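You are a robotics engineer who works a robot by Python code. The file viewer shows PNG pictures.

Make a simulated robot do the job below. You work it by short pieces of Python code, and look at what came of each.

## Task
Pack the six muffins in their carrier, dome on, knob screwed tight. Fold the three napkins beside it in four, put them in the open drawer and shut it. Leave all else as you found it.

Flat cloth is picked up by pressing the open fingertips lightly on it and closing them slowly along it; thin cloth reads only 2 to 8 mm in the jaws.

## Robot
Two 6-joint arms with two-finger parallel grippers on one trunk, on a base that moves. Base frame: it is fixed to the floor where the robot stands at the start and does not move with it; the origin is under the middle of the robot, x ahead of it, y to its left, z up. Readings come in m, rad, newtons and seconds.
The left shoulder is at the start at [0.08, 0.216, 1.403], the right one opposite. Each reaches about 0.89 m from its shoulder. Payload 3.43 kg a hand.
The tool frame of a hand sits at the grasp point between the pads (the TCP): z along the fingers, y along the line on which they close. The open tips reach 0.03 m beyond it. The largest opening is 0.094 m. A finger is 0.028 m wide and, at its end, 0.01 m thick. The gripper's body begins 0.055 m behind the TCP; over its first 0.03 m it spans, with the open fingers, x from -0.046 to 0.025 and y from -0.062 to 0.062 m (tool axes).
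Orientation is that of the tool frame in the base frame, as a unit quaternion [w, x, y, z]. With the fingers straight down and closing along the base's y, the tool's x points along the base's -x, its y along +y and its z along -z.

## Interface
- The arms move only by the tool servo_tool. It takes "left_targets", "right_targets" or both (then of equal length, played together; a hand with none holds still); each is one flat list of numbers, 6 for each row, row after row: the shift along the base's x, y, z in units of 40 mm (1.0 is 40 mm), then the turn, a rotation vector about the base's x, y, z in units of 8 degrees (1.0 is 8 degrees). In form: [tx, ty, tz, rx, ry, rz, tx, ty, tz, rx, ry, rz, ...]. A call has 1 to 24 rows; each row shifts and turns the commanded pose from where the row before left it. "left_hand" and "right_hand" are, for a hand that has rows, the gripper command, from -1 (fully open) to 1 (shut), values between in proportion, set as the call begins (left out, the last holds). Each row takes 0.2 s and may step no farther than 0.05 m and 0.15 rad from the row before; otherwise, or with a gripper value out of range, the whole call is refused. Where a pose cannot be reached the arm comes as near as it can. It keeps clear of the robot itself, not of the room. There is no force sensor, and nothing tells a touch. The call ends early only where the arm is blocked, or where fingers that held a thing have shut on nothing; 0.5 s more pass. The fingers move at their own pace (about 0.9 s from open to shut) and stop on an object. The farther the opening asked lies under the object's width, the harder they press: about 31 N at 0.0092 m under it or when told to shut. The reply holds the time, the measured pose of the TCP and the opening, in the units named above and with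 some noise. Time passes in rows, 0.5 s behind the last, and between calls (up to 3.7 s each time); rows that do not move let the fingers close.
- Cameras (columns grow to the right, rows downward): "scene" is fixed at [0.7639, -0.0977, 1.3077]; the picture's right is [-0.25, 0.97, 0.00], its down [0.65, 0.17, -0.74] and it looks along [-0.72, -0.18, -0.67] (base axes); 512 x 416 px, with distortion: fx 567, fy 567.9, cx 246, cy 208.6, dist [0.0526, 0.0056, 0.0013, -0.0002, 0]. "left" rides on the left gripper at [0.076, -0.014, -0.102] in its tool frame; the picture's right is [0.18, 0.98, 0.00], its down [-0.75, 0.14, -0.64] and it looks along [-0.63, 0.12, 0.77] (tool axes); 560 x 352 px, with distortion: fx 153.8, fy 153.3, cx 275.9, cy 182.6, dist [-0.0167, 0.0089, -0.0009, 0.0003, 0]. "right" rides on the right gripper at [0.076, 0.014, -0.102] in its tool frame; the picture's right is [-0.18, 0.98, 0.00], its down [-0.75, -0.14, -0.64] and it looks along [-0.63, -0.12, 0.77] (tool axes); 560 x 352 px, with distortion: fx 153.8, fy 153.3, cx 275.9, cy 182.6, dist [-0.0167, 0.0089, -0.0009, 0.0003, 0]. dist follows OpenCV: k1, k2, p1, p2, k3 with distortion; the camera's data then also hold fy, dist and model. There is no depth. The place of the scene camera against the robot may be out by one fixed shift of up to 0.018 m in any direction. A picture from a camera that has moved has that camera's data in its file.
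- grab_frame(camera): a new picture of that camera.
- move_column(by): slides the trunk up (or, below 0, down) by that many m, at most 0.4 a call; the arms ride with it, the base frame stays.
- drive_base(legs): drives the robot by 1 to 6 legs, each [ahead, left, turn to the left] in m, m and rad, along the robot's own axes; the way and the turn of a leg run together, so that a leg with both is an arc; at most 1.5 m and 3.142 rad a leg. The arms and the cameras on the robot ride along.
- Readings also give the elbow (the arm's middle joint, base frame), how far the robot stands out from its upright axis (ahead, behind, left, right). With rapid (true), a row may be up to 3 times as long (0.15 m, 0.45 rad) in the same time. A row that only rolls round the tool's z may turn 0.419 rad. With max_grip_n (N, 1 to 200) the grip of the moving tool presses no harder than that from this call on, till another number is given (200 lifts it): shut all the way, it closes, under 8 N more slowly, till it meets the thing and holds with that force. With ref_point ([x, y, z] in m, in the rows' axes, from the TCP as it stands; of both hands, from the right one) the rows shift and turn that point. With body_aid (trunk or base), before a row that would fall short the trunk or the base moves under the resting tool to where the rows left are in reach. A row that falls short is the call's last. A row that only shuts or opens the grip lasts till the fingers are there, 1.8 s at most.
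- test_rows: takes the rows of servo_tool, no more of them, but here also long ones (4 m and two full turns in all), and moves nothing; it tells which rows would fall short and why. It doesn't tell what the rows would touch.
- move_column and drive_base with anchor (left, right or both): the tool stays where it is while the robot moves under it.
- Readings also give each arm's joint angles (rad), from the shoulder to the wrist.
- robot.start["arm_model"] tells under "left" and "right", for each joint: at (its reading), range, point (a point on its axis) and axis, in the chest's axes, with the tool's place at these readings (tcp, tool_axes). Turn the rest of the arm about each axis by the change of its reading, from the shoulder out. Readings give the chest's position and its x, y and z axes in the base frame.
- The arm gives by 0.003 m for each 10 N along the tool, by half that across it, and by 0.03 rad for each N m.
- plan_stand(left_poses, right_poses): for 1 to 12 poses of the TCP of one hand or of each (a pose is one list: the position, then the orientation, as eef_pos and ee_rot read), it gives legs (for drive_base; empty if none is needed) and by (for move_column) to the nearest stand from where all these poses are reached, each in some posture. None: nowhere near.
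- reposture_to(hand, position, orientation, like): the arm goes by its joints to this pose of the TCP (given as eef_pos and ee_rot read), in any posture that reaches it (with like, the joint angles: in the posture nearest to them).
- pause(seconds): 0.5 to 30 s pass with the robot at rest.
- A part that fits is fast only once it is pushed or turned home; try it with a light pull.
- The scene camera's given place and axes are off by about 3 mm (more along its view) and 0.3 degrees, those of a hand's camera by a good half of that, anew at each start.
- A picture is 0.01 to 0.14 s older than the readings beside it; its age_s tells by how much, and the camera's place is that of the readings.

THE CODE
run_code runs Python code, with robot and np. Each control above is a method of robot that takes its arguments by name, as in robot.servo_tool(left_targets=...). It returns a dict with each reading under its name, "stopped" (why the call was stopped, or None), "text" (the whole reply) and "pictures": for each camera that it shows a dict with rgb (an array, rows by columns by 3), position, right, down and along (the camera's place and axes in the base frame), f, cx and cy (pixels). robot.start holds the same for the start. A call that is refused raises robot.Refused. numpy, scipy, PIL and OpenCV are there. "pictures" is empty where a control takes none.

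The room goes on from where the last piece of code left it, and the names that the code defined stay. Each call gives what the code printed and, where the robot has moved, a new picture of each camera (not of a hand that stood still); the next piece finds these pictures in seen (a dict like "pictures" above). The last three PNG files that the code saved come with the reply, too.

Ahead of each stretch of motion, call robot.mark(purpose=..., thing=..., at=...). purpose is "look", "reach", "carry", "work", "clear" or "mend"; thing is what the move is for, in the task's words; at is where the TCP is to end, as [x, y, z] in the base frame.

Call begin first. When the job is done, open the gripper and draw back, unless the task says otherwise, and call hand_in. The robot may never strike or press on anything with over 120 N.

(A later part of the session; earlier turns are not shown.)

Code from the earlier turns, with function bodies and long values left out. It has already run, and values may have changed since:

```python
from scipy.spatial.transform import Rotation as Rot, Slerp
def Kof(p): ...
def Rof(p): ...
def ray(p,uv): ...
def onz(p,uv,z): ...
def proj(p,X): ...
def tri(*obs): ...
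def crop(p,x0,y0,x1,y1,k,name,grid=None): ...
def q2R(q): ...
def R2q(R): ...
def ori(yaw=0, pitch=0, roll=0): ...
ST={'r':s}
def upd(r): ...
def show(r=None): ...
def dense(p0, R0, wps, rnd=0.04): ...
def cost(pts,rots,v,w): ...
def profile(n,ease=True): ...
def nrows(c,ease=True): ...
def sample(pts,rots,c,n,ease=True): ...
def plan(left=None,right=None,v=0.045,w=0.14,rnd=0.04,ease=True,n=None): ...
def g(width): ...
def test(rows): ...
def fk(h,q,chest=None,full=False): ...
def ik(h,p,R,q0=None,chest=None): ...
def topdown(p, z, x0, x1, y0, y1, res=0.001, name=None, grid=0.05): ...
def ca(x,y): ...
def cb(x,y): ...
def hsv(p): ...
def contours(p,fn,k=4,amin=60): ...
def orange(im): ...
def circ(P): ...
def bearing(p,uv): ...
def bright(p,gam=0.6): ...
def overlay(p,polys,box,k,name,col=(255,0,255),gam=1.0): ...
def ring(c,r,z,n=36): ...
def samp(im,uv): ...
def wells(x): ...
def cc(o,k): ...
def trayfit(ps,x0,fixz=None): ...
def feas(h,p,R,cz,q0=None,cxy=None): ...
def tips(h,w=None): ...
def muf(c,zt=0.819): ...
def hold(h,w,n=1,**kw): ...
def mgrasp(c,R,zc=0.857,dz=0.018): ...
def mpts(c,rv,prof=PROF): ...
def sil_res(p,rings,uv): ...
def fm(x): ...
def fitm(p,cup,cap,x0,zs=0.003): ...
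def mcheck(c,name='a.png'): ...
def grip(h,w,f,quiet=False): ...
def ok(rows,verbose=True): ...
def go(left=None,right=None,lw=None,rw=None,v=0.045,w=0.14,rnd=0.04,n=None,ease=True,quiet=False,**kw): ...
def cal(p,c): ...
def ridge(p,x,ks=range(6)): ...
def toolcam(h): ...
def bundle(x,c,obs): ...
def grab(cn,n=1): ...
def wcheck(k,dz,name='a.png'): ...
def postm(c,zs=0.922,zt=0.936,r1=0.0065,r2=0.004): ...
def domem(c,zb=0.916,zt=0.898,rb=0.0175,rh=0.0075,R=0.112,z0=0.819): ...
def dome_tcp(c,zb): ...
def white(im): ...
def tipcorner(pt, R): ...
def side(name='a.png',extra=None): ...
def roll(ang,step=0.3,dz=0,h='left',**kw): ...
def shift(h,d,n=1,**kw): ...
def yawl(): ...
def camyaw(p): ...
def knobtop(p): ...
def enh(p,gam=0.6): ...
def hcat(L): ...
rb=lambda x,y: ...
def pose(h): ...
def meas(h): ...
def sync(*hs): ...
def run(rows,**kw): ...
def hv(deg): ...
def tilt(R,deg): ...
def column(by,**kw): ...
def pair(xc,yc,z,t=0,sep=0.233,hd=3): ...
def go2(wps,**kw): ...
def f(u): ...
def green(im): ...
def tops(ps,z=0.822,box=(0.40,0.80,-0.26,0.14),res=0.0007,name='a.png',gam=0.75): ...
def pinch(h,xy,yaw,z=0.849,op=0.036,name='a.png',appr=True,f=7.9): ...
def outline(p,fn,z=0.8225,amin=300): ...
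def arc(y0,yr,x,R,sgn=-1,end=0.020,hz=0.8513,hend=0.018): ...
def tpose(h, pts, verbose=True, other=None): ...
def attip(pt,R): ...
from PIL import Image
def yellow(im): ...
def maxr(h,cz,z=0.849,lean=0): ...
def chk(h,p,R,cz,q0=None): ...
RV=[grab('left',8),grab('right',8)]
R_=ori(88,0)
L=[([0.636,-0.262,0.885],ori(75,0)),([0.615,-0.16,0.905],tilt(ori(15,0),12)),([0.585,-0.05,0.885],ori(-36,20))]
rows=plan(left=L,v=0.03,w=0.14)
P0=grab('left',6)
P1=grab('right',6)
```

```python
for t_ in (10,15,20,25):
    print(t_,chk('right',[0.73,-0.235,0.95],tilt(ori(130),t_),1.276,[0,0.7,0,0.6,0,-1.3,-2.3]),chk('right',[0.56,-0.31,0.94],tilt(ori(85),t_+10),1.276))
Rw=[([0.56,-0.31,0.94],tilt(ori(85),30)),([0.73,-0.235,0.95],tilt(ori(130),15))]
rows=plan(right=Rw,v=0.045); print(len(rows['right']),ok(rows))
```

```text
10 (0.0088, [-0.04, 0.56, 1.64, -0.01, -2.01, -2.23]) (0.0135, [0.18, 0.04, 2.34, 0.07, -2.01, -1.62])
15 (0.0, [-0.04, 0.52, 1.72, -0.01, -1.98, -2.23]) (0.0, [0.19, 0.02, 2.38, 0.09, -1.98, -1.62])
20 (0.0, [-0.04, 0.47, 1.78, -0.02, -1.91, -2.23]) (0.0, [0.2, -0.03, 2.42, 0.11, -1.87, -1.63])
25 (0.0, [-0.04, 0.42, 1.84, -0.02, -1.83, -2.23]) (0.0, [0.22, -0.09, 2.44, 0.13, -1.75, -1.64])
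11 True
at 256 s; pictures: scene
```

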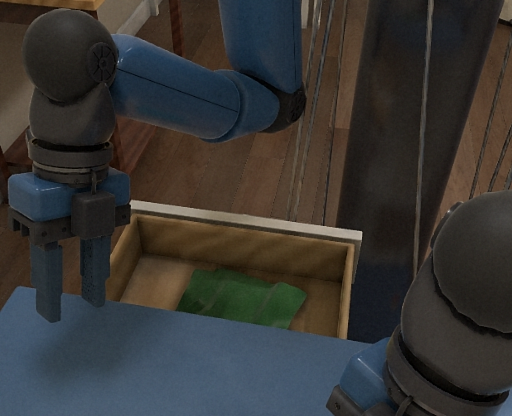

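```python
robot.mark(purpose='reach',thing='yellow napkin, second corner',at=[0.76,-0.20,0.849])
go(right=Rw,rw=0.036,v=0.045,quiet=True); show()
P1=grab('right',8)
Image.fromarray(hcat([topdown(enh(p,0.7),0.824,0.54,0.93,-0.38,0.0,0.0005) for p in (P1,)])).save('a.png')
crop(enh(P1,0.7),180,60,400,220,6,'b.png',grid=20);
```

```text
right off command by [ 0.0006  0.0008 -0.0009]
t 258.1 stopped None
  left [0.5847, -0.0498, 0.8848] ypr [-36.4  20.3   0.2] w 0.0019 q [-0.501, 0.173, 0.0, 2.011, 0.042, -1.831, -0.112] elb [0.28, 0.128, 0.925]
  right [0.7306, -0.2342, 0.9491] ypr [128.9  -9.4 -11.4] w 0.036 q [-0.049, 0.525, 0.0, 1.71, -0.012, -1.979, -2.229] elb [0.406, -0.246, 0.981]
at 258 s; pictures: scene, right, a.png, b.png
```

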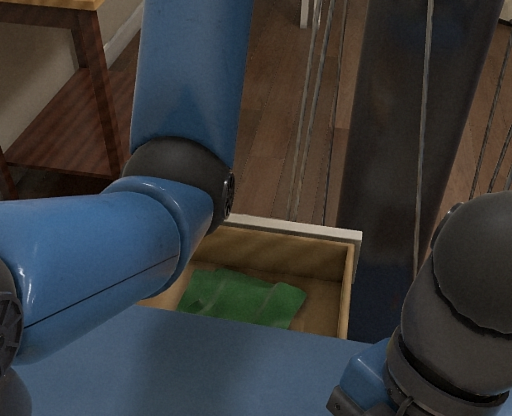

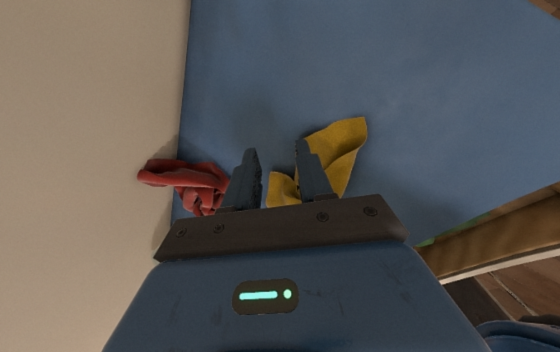

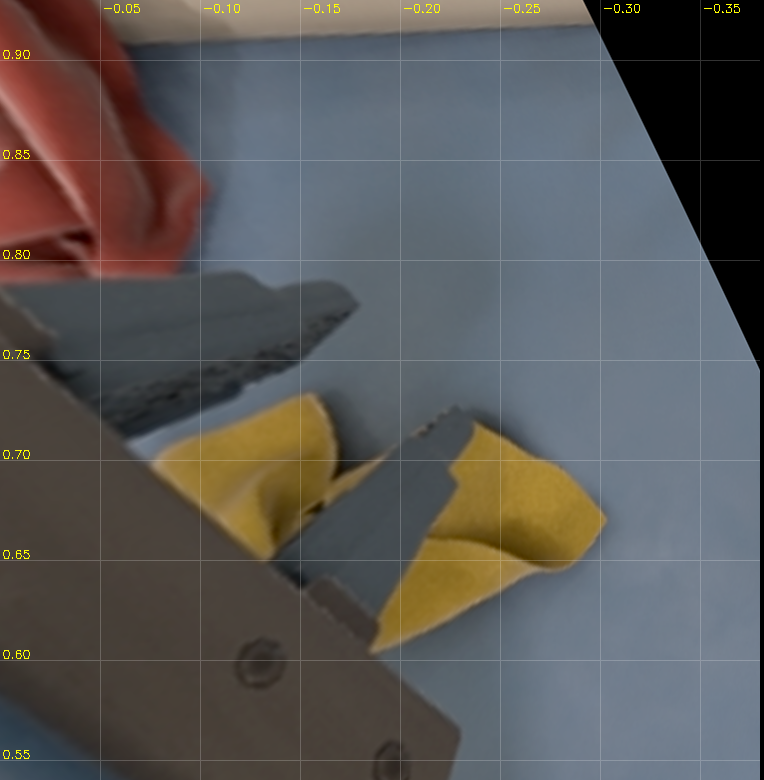

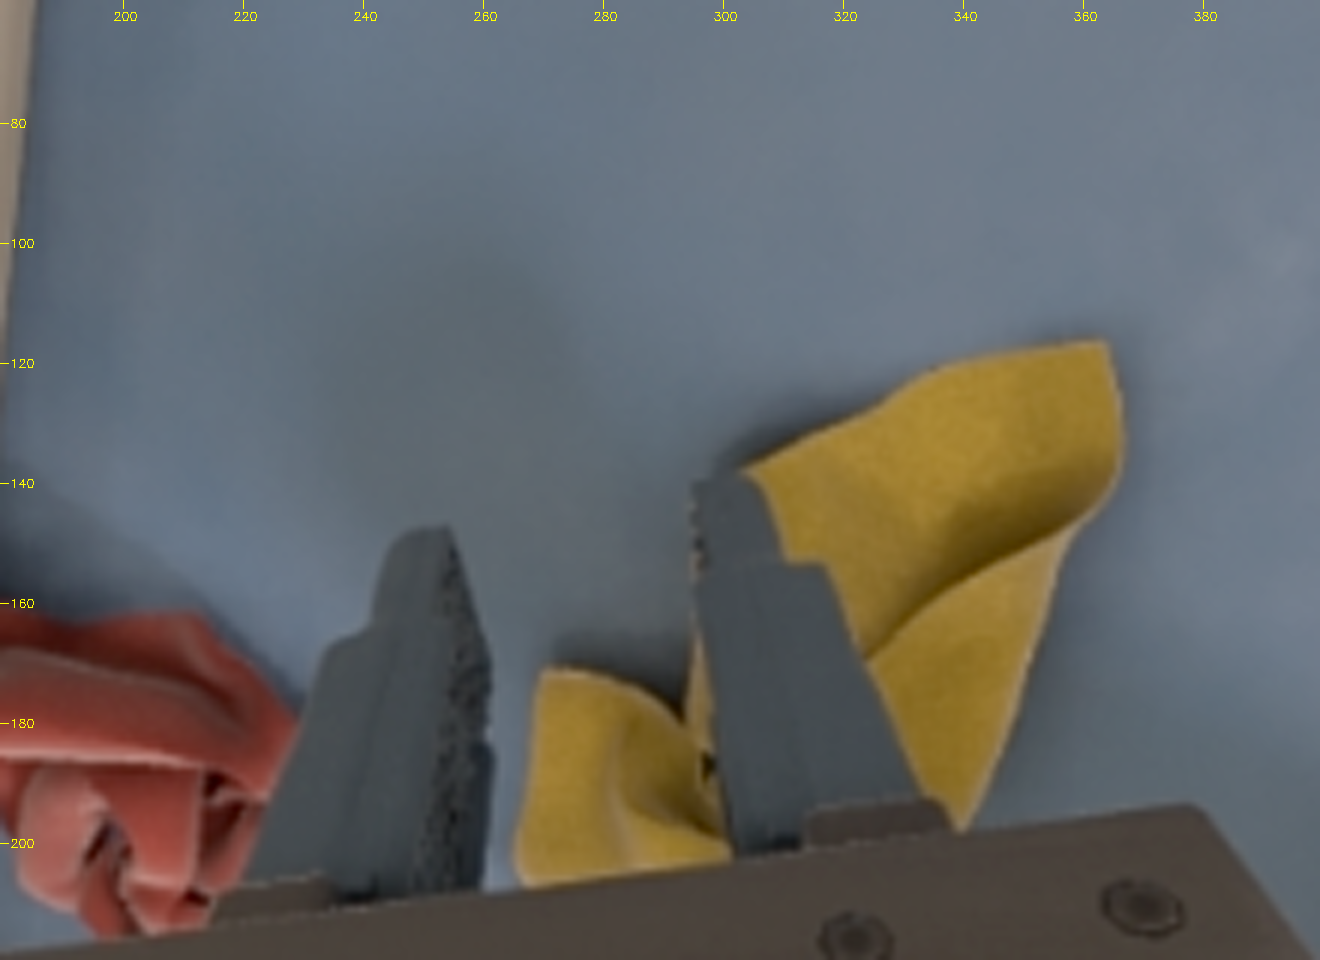

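```python
YP=P1; RV.append(P1)
q0=ST['r']['right_joint angles']
for z in (0.89,0.875,0.86,0.849):
    print(z,[chk('right',[0.715,-0.150,z],tilt(ori(112),t_),1.276,q0) for t_ in (0,5)])
tpose('right',[([0.718,-0.165,0.885],tilt(ori(114),5)),([0.715,-0.150,0.849],ori(112))])
print(P1['position'])
```

```text
0.89 [(0.0012, [-0.2, 0.58, 1.43, 0.0, -2.01, -1.76]), (0.0, [-0.21, 0.53, 1.51, -0.02, -1.96, -1.76])]
0.875 [(0.0, [-0.2, 0.56, 1.41, 0.0, -1.97, -1.76]), (0.0, [-0.21, 0.52, 1.49, -0.02, -1.92, -1.76])]
0.86 [(0.0, [-0.2, 0.55, 1.38, 0.0, -1.93, -1.76]), (0.0, [-0.21, 0.5, 1.46, -0.02, -1.88, -1.76])]
0.849 [(0.0, [-0.2, 0.55, 1.36, 0.0, -1.9, -1.76]), (0.0, [-0.21, 0.49, 1.44, -0.02, -1.85, -1.75])]
every row is in reach
[ 0.7415 -0.3029  1.0583]
at 258 s; pictures: scene
```

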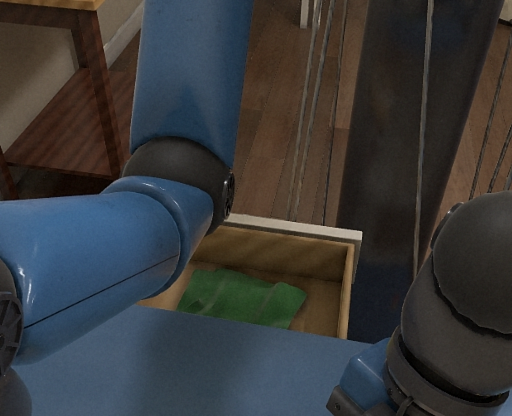

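```python
go(right=[([0.722,-0.158,0.895],tilt(ori(113),3))],v=0.04,quiet=True); show()
P2=grab('right',8)
Image.fromarray(hcat([topdown(enh(p,0.7),0.824,0.62,0.78,-0.24,-0.07,0.00025,grid=0.02) for p in (P2,YP)])).save('a.png')
crop(enh(P2,0.7),200,60,400,210,6,'b.png',grid=20);
```

```text
t 259.2 stopped None
  left [0.5846, -0.0499, 0.8849] ypr [-36.4  20.3   0.2] w 0.0019 q [-0.501, 0.173, 0.0, 2.011, 0.042, -1.831, -0.112] elb [0.281, 0.128, 0.925]
  right [0.7217, -0.1581, 0.8942] ypr [113.1  -1.2  -2.6] w 0.036 q [-0.192, 0.572, 0.0, 1.459, -0.012, -1.983, -1.792] elb [0.416, -0.214, 0.991]
at 259 s; pictures: scene, right, a.png, b.png
```

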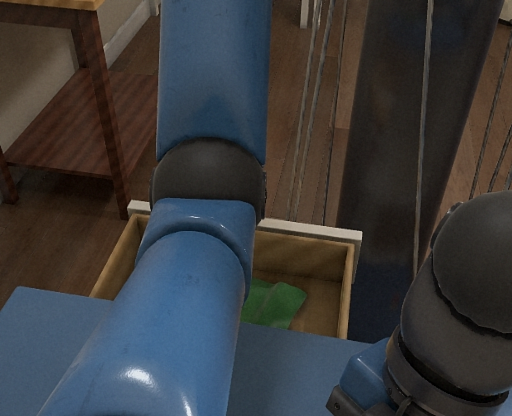

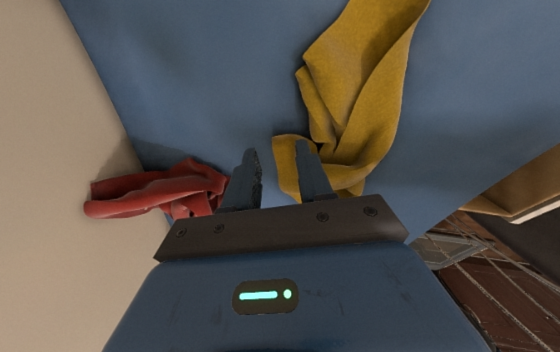

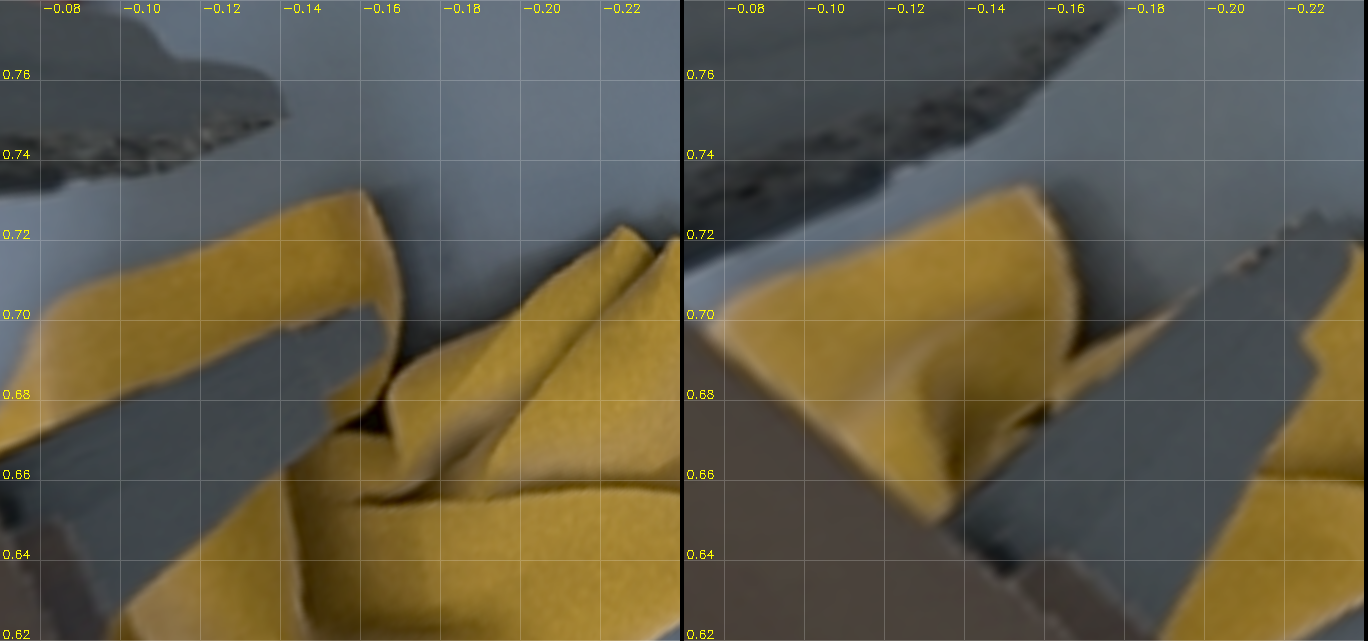

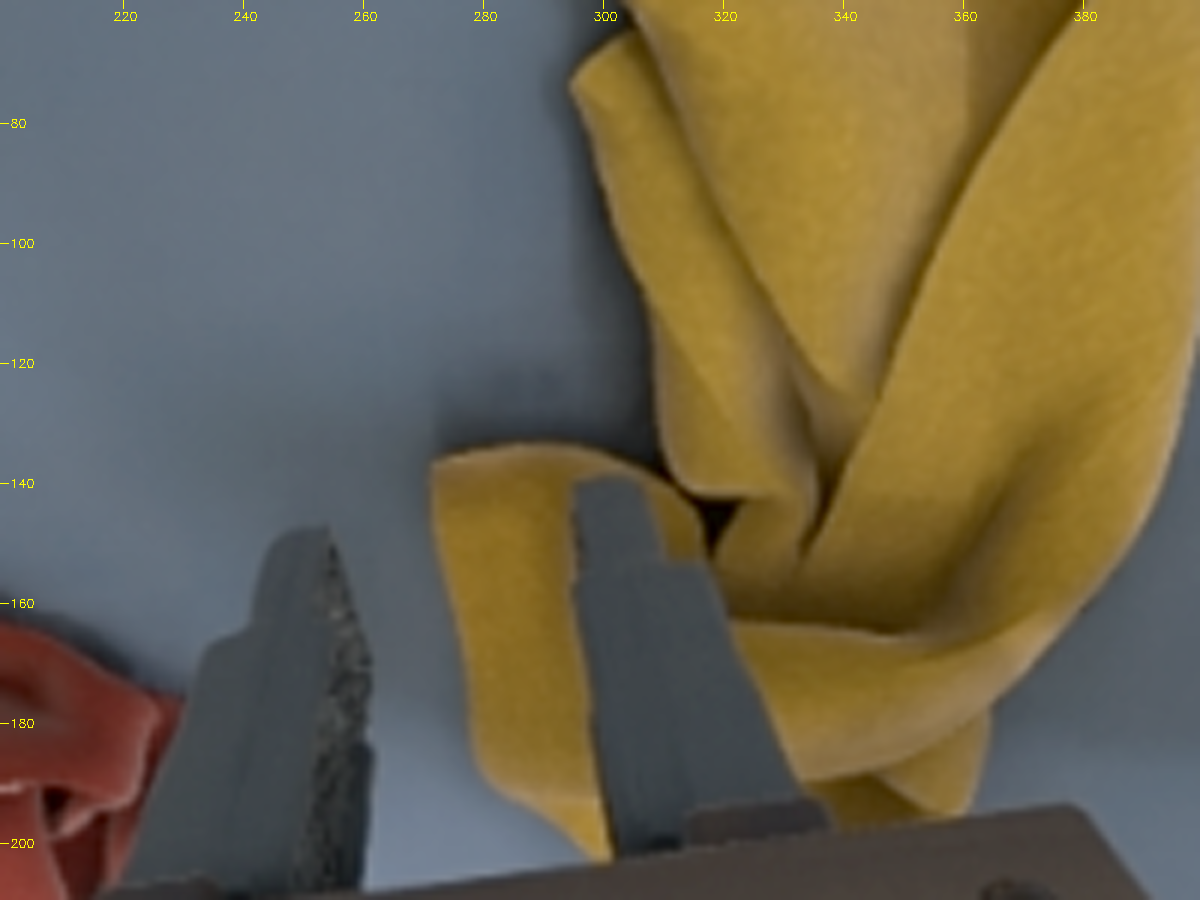

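```python
r=pinch('right',[0.718,-0.152],109,op=0.035)
```

```text
right off command by [ 0.0004 -0.0002  0.0014]
right off command by [0.0002 0.0001 0.0015]
contact z 0.8504 width 0.0105
at 263 s; pictures: scene, right, a.png
```

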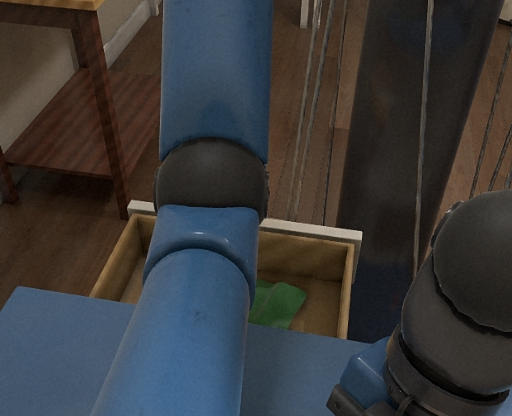

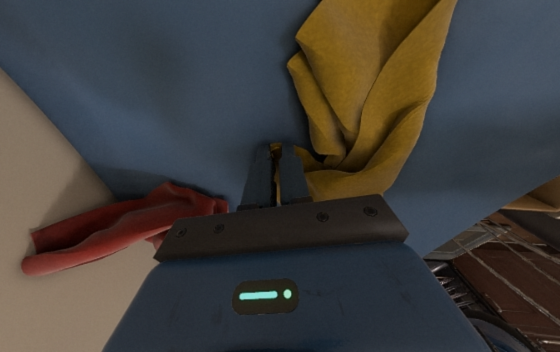

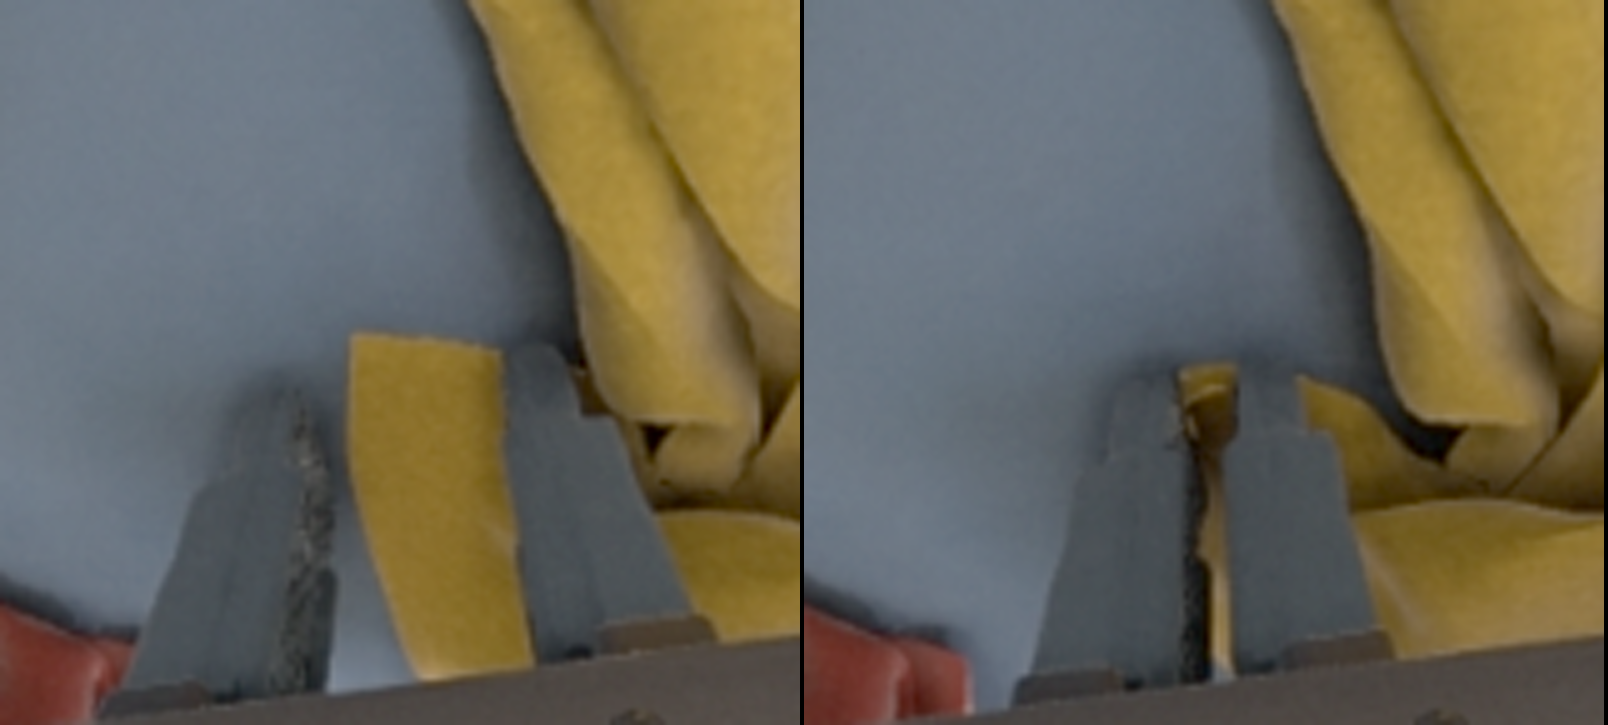

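```python
RV.append(P2); RV.append(grab('right',8))
hold('right',0,1,max_grip_n=200,quiet=True); print(ST['r']['right_width'])
a,b=pair(0.505,-0.065,0.897,26,0.238)
L=[a]; Rw=[([0.70,-0.16,0.875],tilt(ori(106),5)),b]
rows=plan(left=L,right=Rw,v=0.035); print(len(rows['right']),ok(rows))
robot.mark(purpose='work',thing='yellow napkin: spread and lift by two corners',at=[0.51,-0.184,1.12])
go(left=L,right=Rw,v=0.035,quiet=True); show()
column(0.222); show()
S=grab('scene',4); Image.fromarray(S['rgb']).resize((1024,832),Image.LANCZOS).save('a.png')
```

```text
right off command by [0.0006 0.0004 0.0019]
0.0077
9 True
right off command by [-0.0002  0.0014 -0.0003]
t 266.4 stopped None
  left [0.4981, 0.0534, 0.8973] ypr [-87.9   1.1  26. ] w 0.0019 q [-0.513, -0.171, 0.0, 2.416, -0.227, -1.834, -1.115] elb [0.172, 0.188, 0.913]
  right [0.511, -0.1824, 0.8967] ypr [ 92.7  -1.2 -26. ] w 0.0025 q [-0.314, -0.19, 0.0, 2.429, -0.136, -1.801, -1.375] elb [0.162, -0.266, 0.913]
t 269.6 stopped None
  left [0.498, 0.0536, 1.1186] ypr [-87.9   1.1  26. ] w 0.0019 q [-0.513, -0.175, 0.0, 2.414, -0.227, -1.831, -1.115] elb [0.171, 0.188, 1.135]
  right [0.5106, -0.1825, 1.1183] ypr [ 92.8  -1.1 -26. ] w 0.0025 q [-0.312, -0.192, 0.0, 2.429, -0.134, -1.799, -1.375] elb [0.161, -0.266, 1.135]
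at 271 s; pictures: scene, right, left, a.png
```

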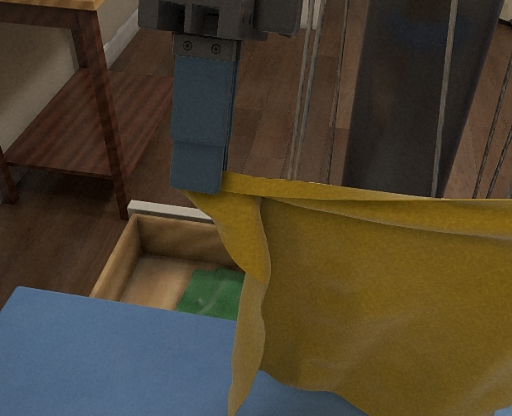

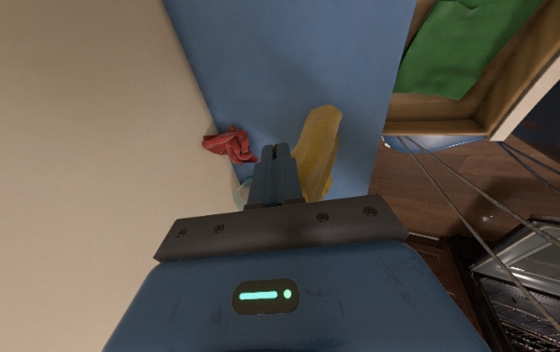

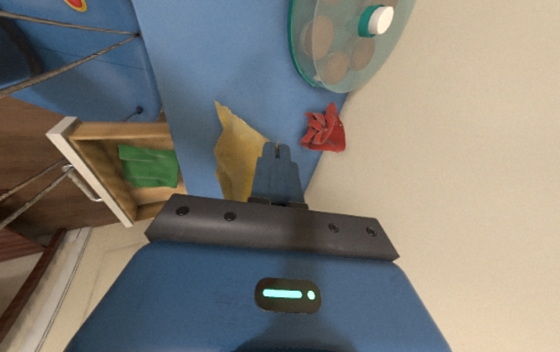

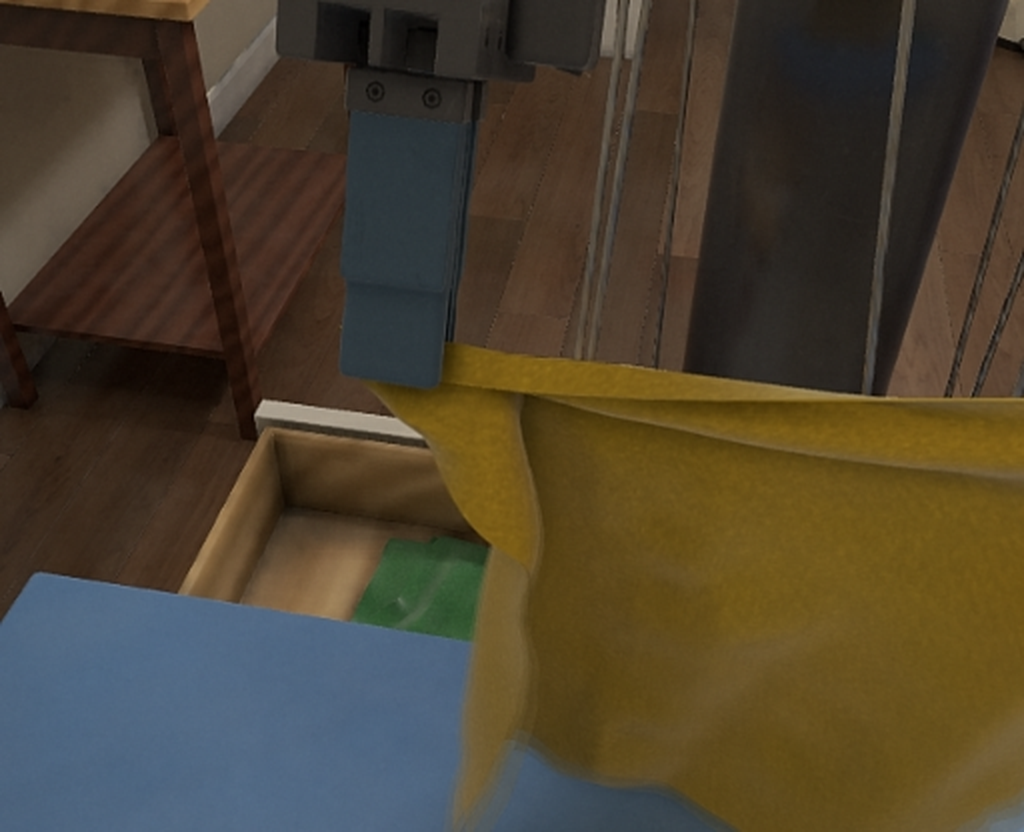

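```python
S=[grab('scene',1) for i in range(3)]
Image.fromarray(hcat([enh(s,0.7)['rgb'] for s in S])).save('a.png')
PL=grab('left',1);PR=grab('right',1)
RV+= [grab('left',6),grab('right',6)]
Image.fromarray(hcat([crop(enh(PL,0.7),195,85,305,215,6,'b.png',grid=20),crop(enh(PR,0.7),255,85,365,215,6,'b.png',grid=20)])).save('b.png')
print(PL['position'],PR['position'])
```

```text
[0.4388 0.129  1.2039] [ 0.4562 -0.2607  1.2063]
at 272 s; pictures: a.png, b.png
```

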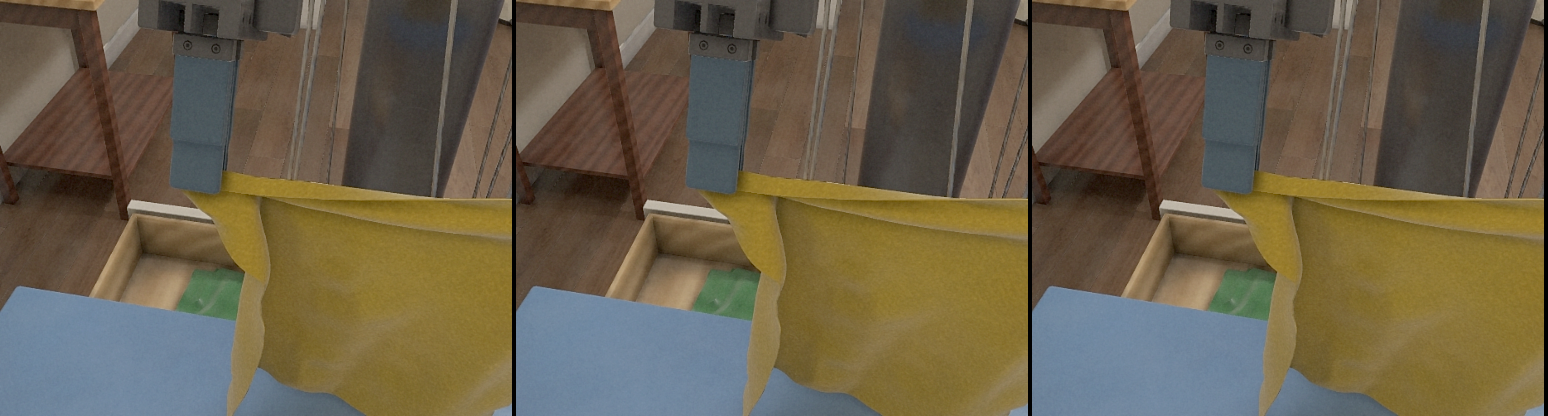

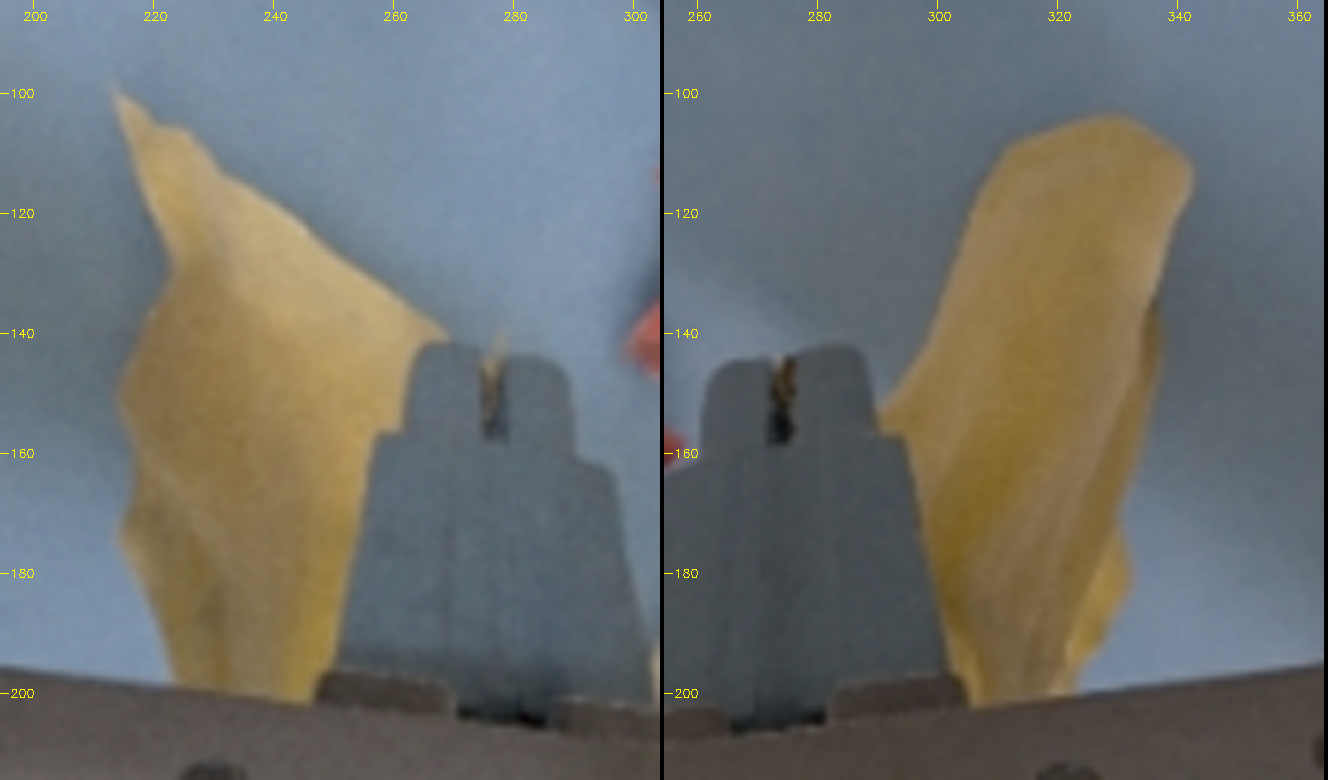

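```python
S=grab('scene',4)
for z in (0.83,0.85,0.87):
    print(z,'scene',np.round(onz(S,np.array([[229,416],[257,371],[300,390],[345,396],[365,416]]),z)[:,:2],3).tolist())
    print('  right',np.round(onz(PR,np.array([[312,109],[330,104],[343,113],[337,140]]),z)[:,:2],3).tolist())
    print('  left',np.round(onz(PL,np.array([[213,99],[223,130],[214,150],[215,175]]),z)[:,:2],3).tolist())
crop(enh(S,0.6),150,150,400,416,4,'a.png',grid=20);
```

```text
0.83 scene [[0.521, -0.17], [0.472, -0.157], [0.481, -0.114], [0.476, -0.074], [0.491, -0.054]]
  right [[0.565, -0.151], [0.525, -0.161], [0.496, -0.143], [0.502, -0.079]]
  left [[0.497, 0.028], [0.518, -0.04], [0.496, -0.095], [0.497, -0.179]]
0.85 scene [[0.531, -0.167], [0.484, -0.154], [0.493, -0.113], [0.488, -0.074], [0.502, -0.056]]
  right [[0.559, -0.157], [0.521, -0.167], [0.494, -0.149], [0.499, -0.088]]
  left [[0.494, 0.034], [0.514, -0.031], [0.493, -0.083], [0.493, -0.163]]
0.87 scene [[0.541, -0.164], [0.496, -0.151], [0.504, -0.112], [0.5, -0.075], [0.514, -0.058]]
  right [[0.553, -0.163], [0.518, -0.172], [0.492, -0.155], [0.497, -0.098]]
  left [[0.491, 0.039], [0.51, -0.022], [0.49, -0.071], [0.49, -0.146]]
at 272 s; pictures: a.png
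```

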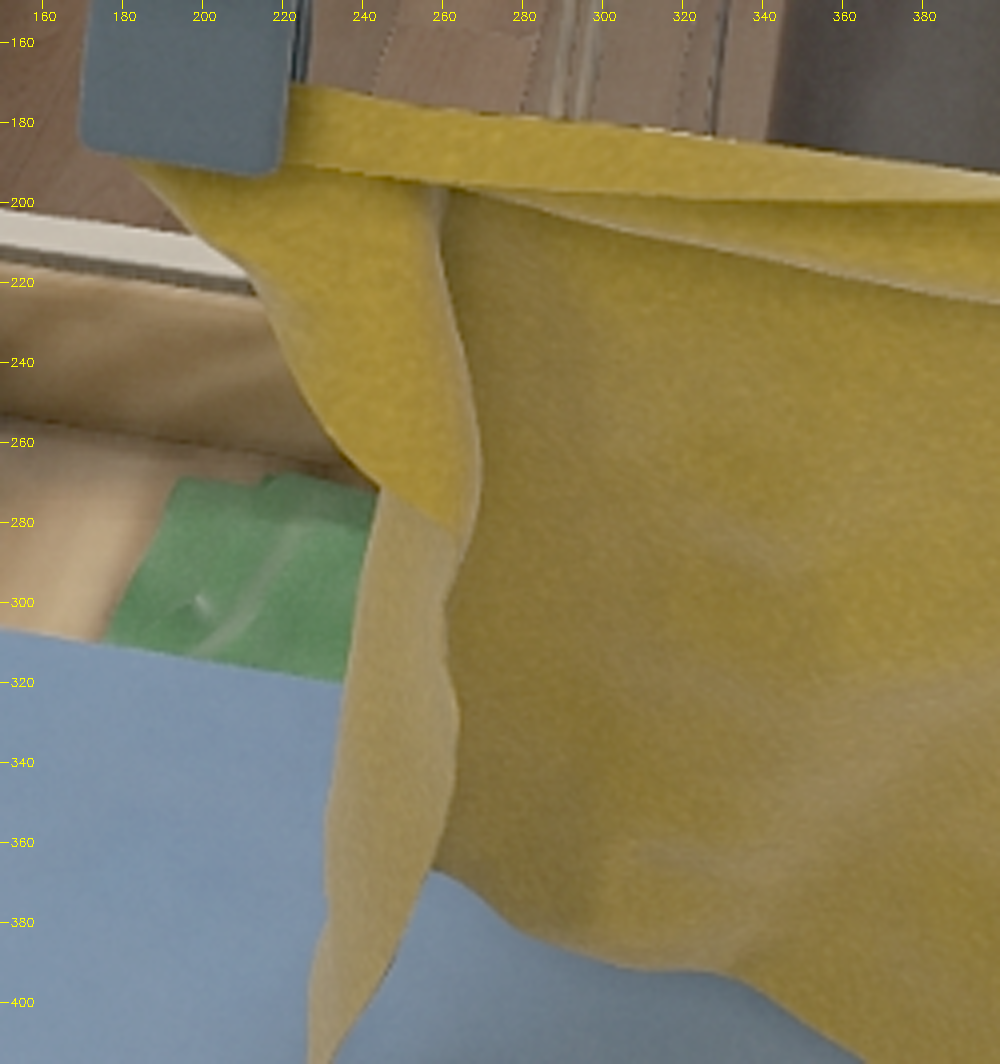

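```python
p,R=pose('right'); tip=p+R.apply([0,0,0.03])
Rn=Rot.from_euler('x',-16,degrees=True)*R
print(Rn.apply([0,0,1]))
go(right=[attip(tip+[0,0.008,0],Rn)],v=0.03,quiet=True); show()
S=grab('scene',1);PR=grab('right',1)
Image.fromarray(hcat([crop(enh(S,0.6),120,120,512,416,2,'b.png'),crop(enh(PR,0.7),245,60,375,208,4,'b.png',grid=20)])).save('b.png')
```

```text
[ 0.4384 -0.2444 -0.8649]
right off command by [ 0.001  -0.0011 -0.0003]
t 273.1 stopped None
  left [0.4983, 0.0544, 1.1191] ypr [-87.6   1.1  26. ] w 0.0019 q [-0.511, -0.171, 0.0, 2.414, -0.229, -1.836, -1.114] elb [0.172, 0.188, 1.135]
  right [0.5116, -0.1682, 1.117] ypr [ 92.9 -17.4 -24.9] w 0.0025 q [-0.546, -0.124, 0.0, 2.337, -0.482, -1.899, -1.377] elb [0.185, -0.26, 1.1339]
at 274 s; pictures: scene, right, b.png
```

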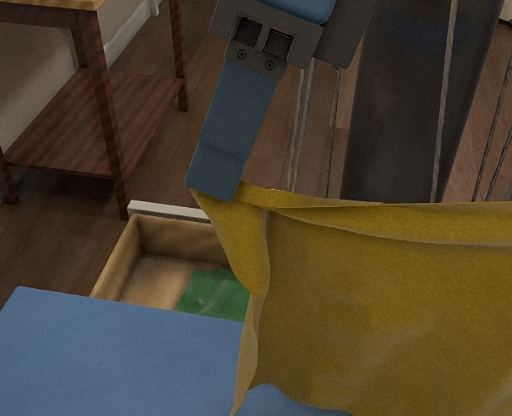

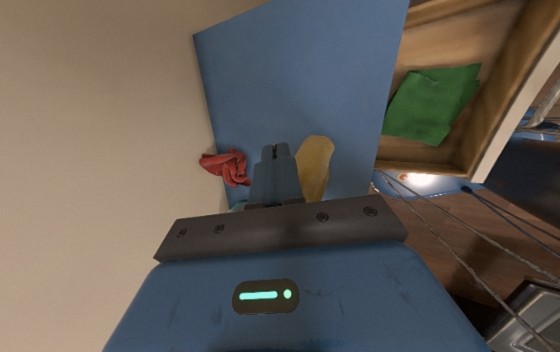

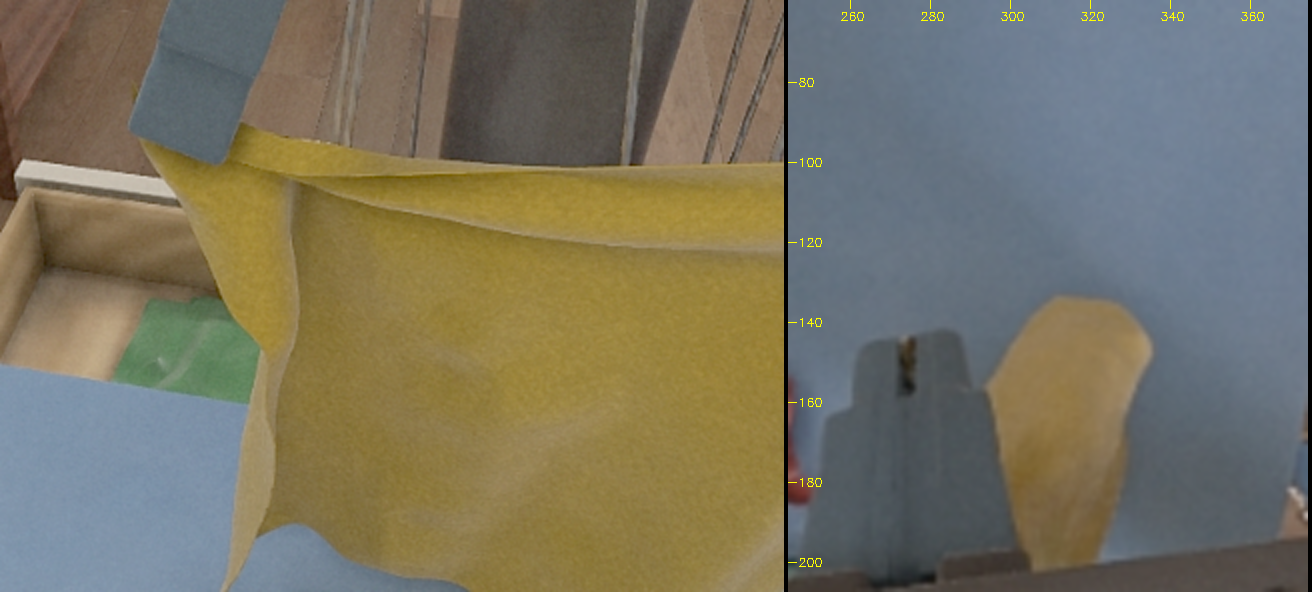

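```python
def pairx(xc,yc,z,t,sep,ex=0,hd=3):
    a,b=pair(xc,yc,z,t,sep,hd)
    tip=b[0]+b[1].apply([0,0,0.03]); return a,attip(tip,Rot.from_euler('x',ex,degrees=True)*b[1])
W1=[pairx(0.47,-0.12,1.09,26,0.236,-10)]
W2=[pairx(0.492,-0.082,1.06,24,0.238,-6),pairx(0.545,-0.06,1.02,20,0.24,0),pairx(0.71,-0.065,0.895,9,0.24,0)]
print(tpose('left',[w[0] for w in W1+W2]),tpose('right',[w[1] for w in W1+W2]))
```

```text
every row is in reach
every row is in reach
True True
at 274 s; pictures: scene
```

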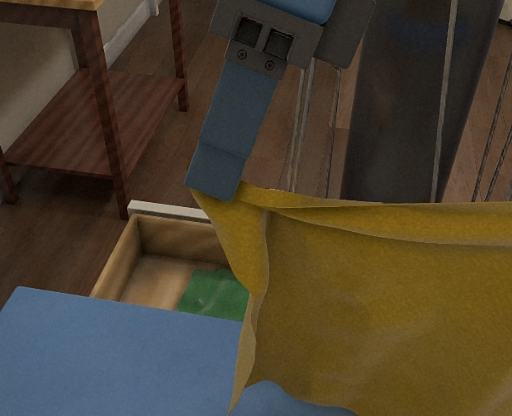

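```python
robot.mark(purpose='work',thing='yellow napkin: lay it out flat',at=[0.716,-0.185,0.895])
go2(W1+W2[:2],v=0.02,rnd=0.02,quiet=True); show()
S=grab('scene',1);PR=grab('right',2);PL=grab('left',2)
Image.fromarray(hcat([crop(enh(S,0.6),120,120,512,416,2,'b.png'),crop(enh(PR,0.7),245,60,395,208,4,'b.png',grid=20),crop(enh(PL,0.7),165,60,315,208,4,'b.png',grid=20)])).save('b.png')
```

```text
left off command by [-0.0011 -0.0015 -0.0003]
t 277.1 stopped None
  left [0.5376, 0.0583, 1.0197] ypr [-87.6   1.3  20.2] w 0.0019 q [-0.398, -0.14, 0.0, 2.073, -0.133, -1.604, -1.148] elb [0.181, 0.181, 1.134]
  right [0.5517, -0.1799, 1.0206] ypr [ 93.   -1.2 -20. ] w 0.0025 q [-0.262, -0.131, 0.0, 2.068, -0.089, -1.597, -1.386] elb [0.182, -0.259, 1.134]
at 278 s; pictures: scene, right, left, b.png
```

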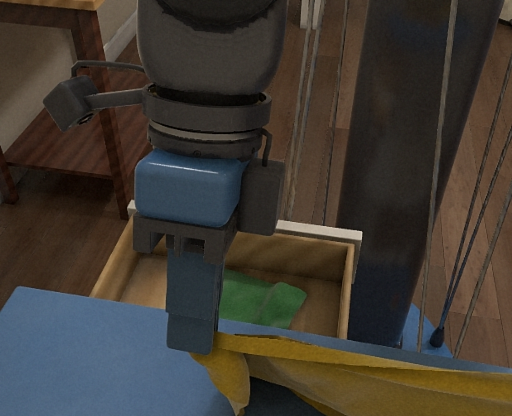

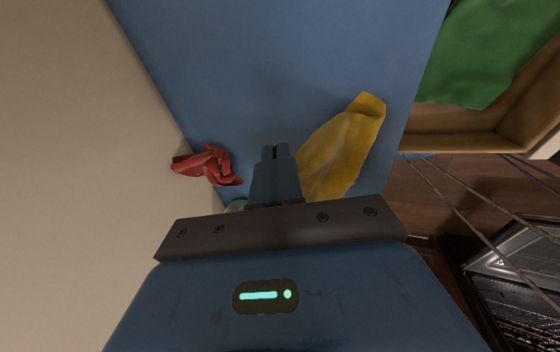

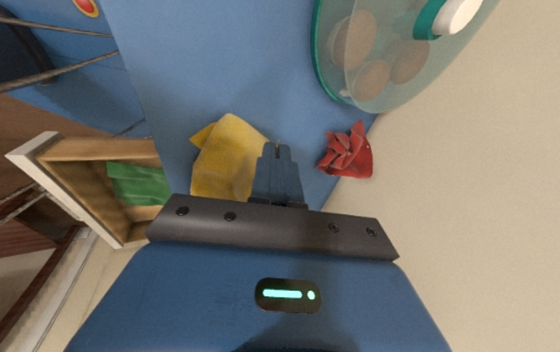

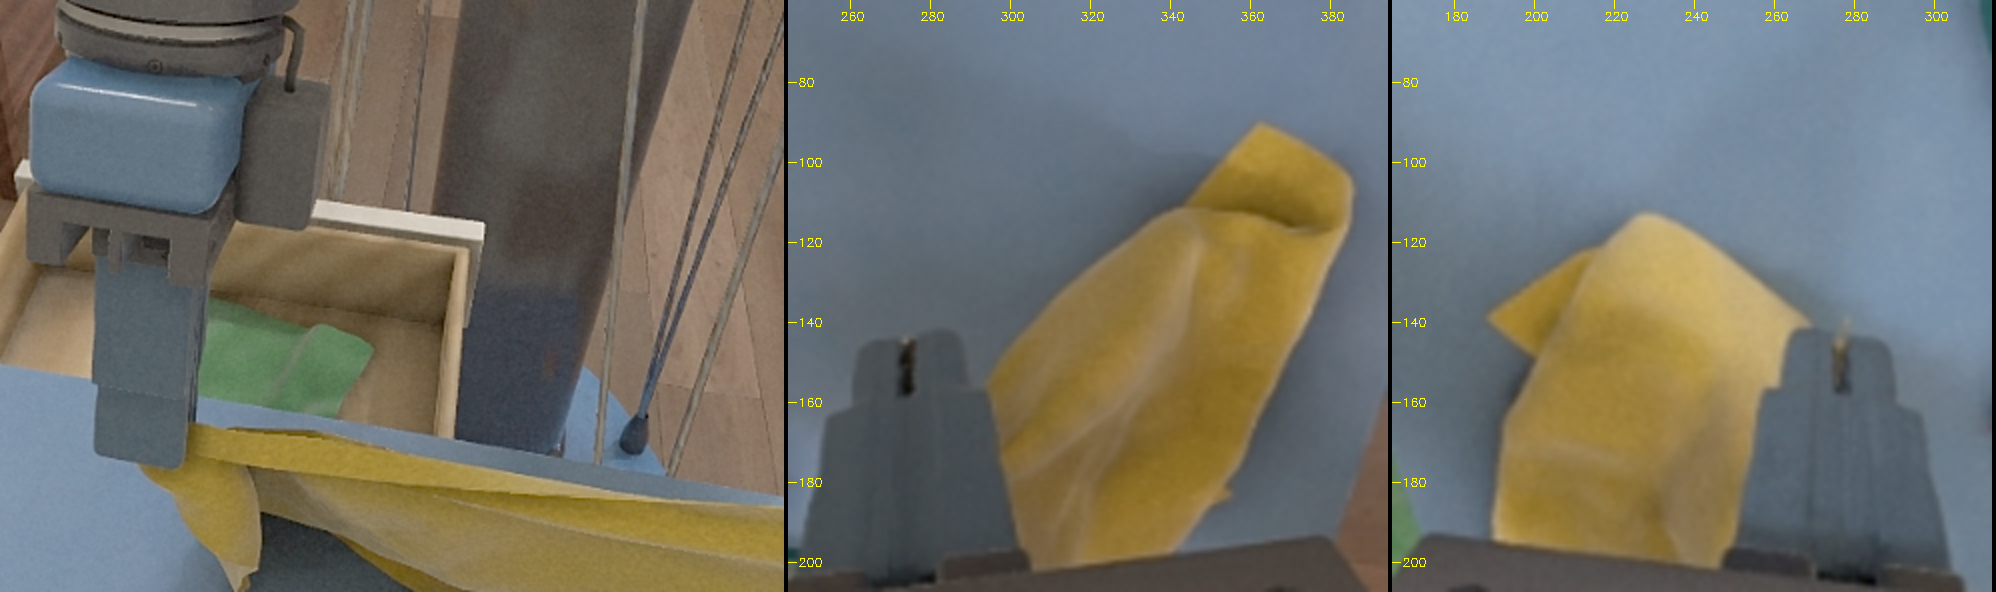

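```python
go2(W2[2:],v=0.03,quiet=True); show()
S=grab('scene',4);PR=grab('right',4);PL=grab('left',4)
tops([PL,PR,S],z=0.822,box=(0.42,0.78,-0.28,0.14),res=0.0008,name='a.png')
```

```text
left off command by [-0.0006 -0.0016 -0.0006]
t 279.9 stopped None
  left [0.7031, 0.0532, 0.8944] ypr [-87.6   0.8   9.1] w 0.0019 q [-0.244, 0.424, 0.0, 0.991, -0.033, -1.257, -1.272] elb [0.371, 0.131, 1.183]
  right [0.717, -0.1847, 0.8942] ypr [92.8 -0.1 -9. ] w 0.0025 q [-0.147, 0.449, 0.0, 0.949, -0.019, -1.243, -1.473] elb [0.381, -0.229, 1.188]
at 280 s; pictures: scene, right, left, a.png
```

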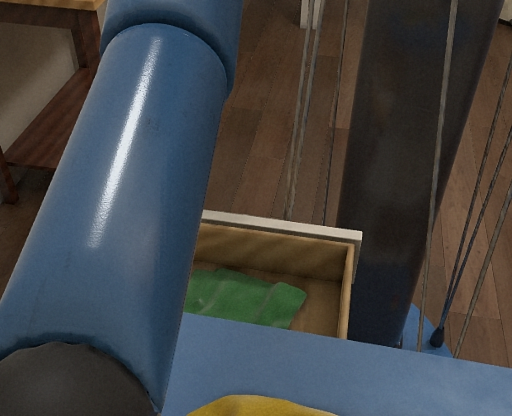

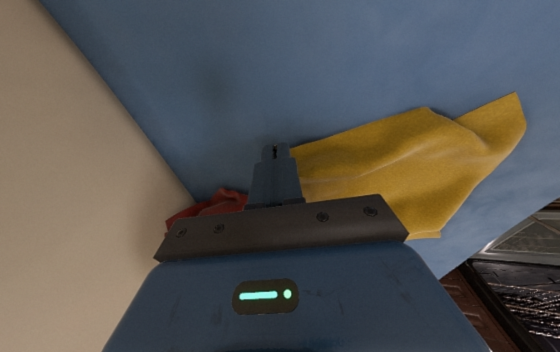

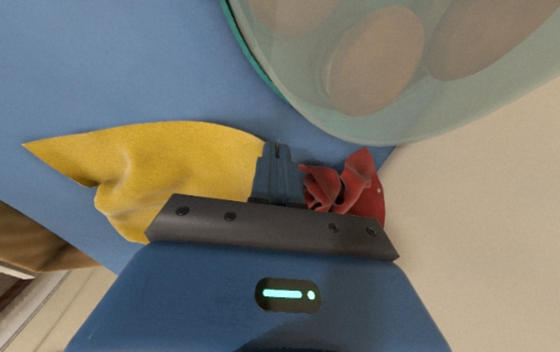

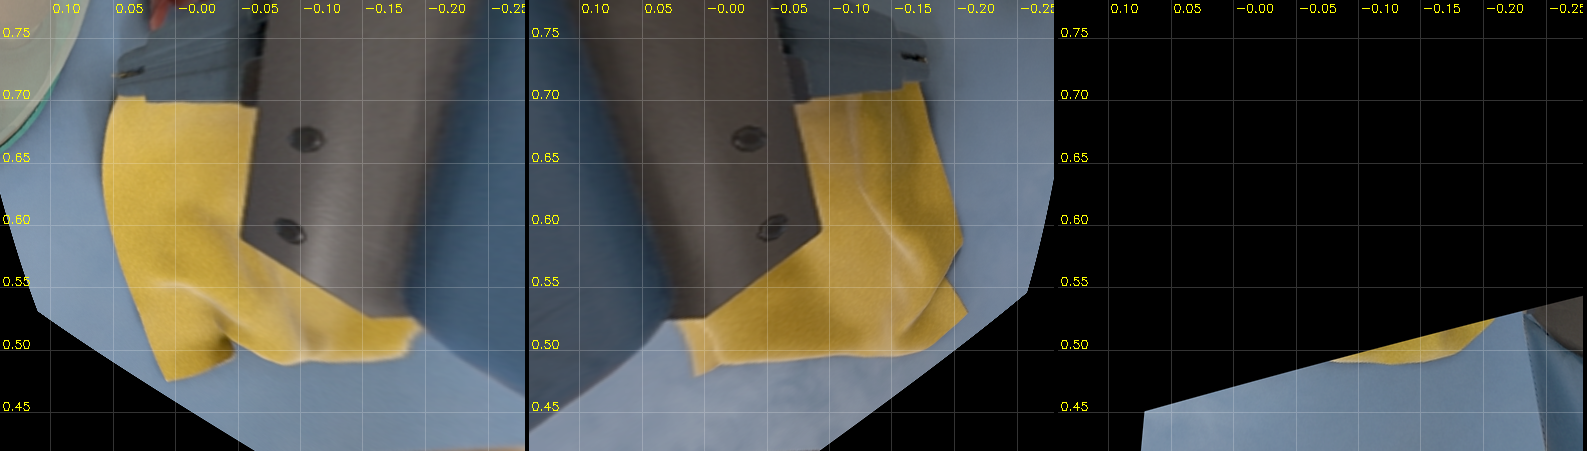

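```python
RV+=[PL,PR]
Image.fromarray(np.vstack([crop(enh(PL,0.8),10,90,290,260,5,'b.png',grid=20),crop(enh(PR,0.7),260,80,540,250,5,'b.png',grid=20)])).save('b.png')
```

```text
at 280 s; pictures: b.png
```

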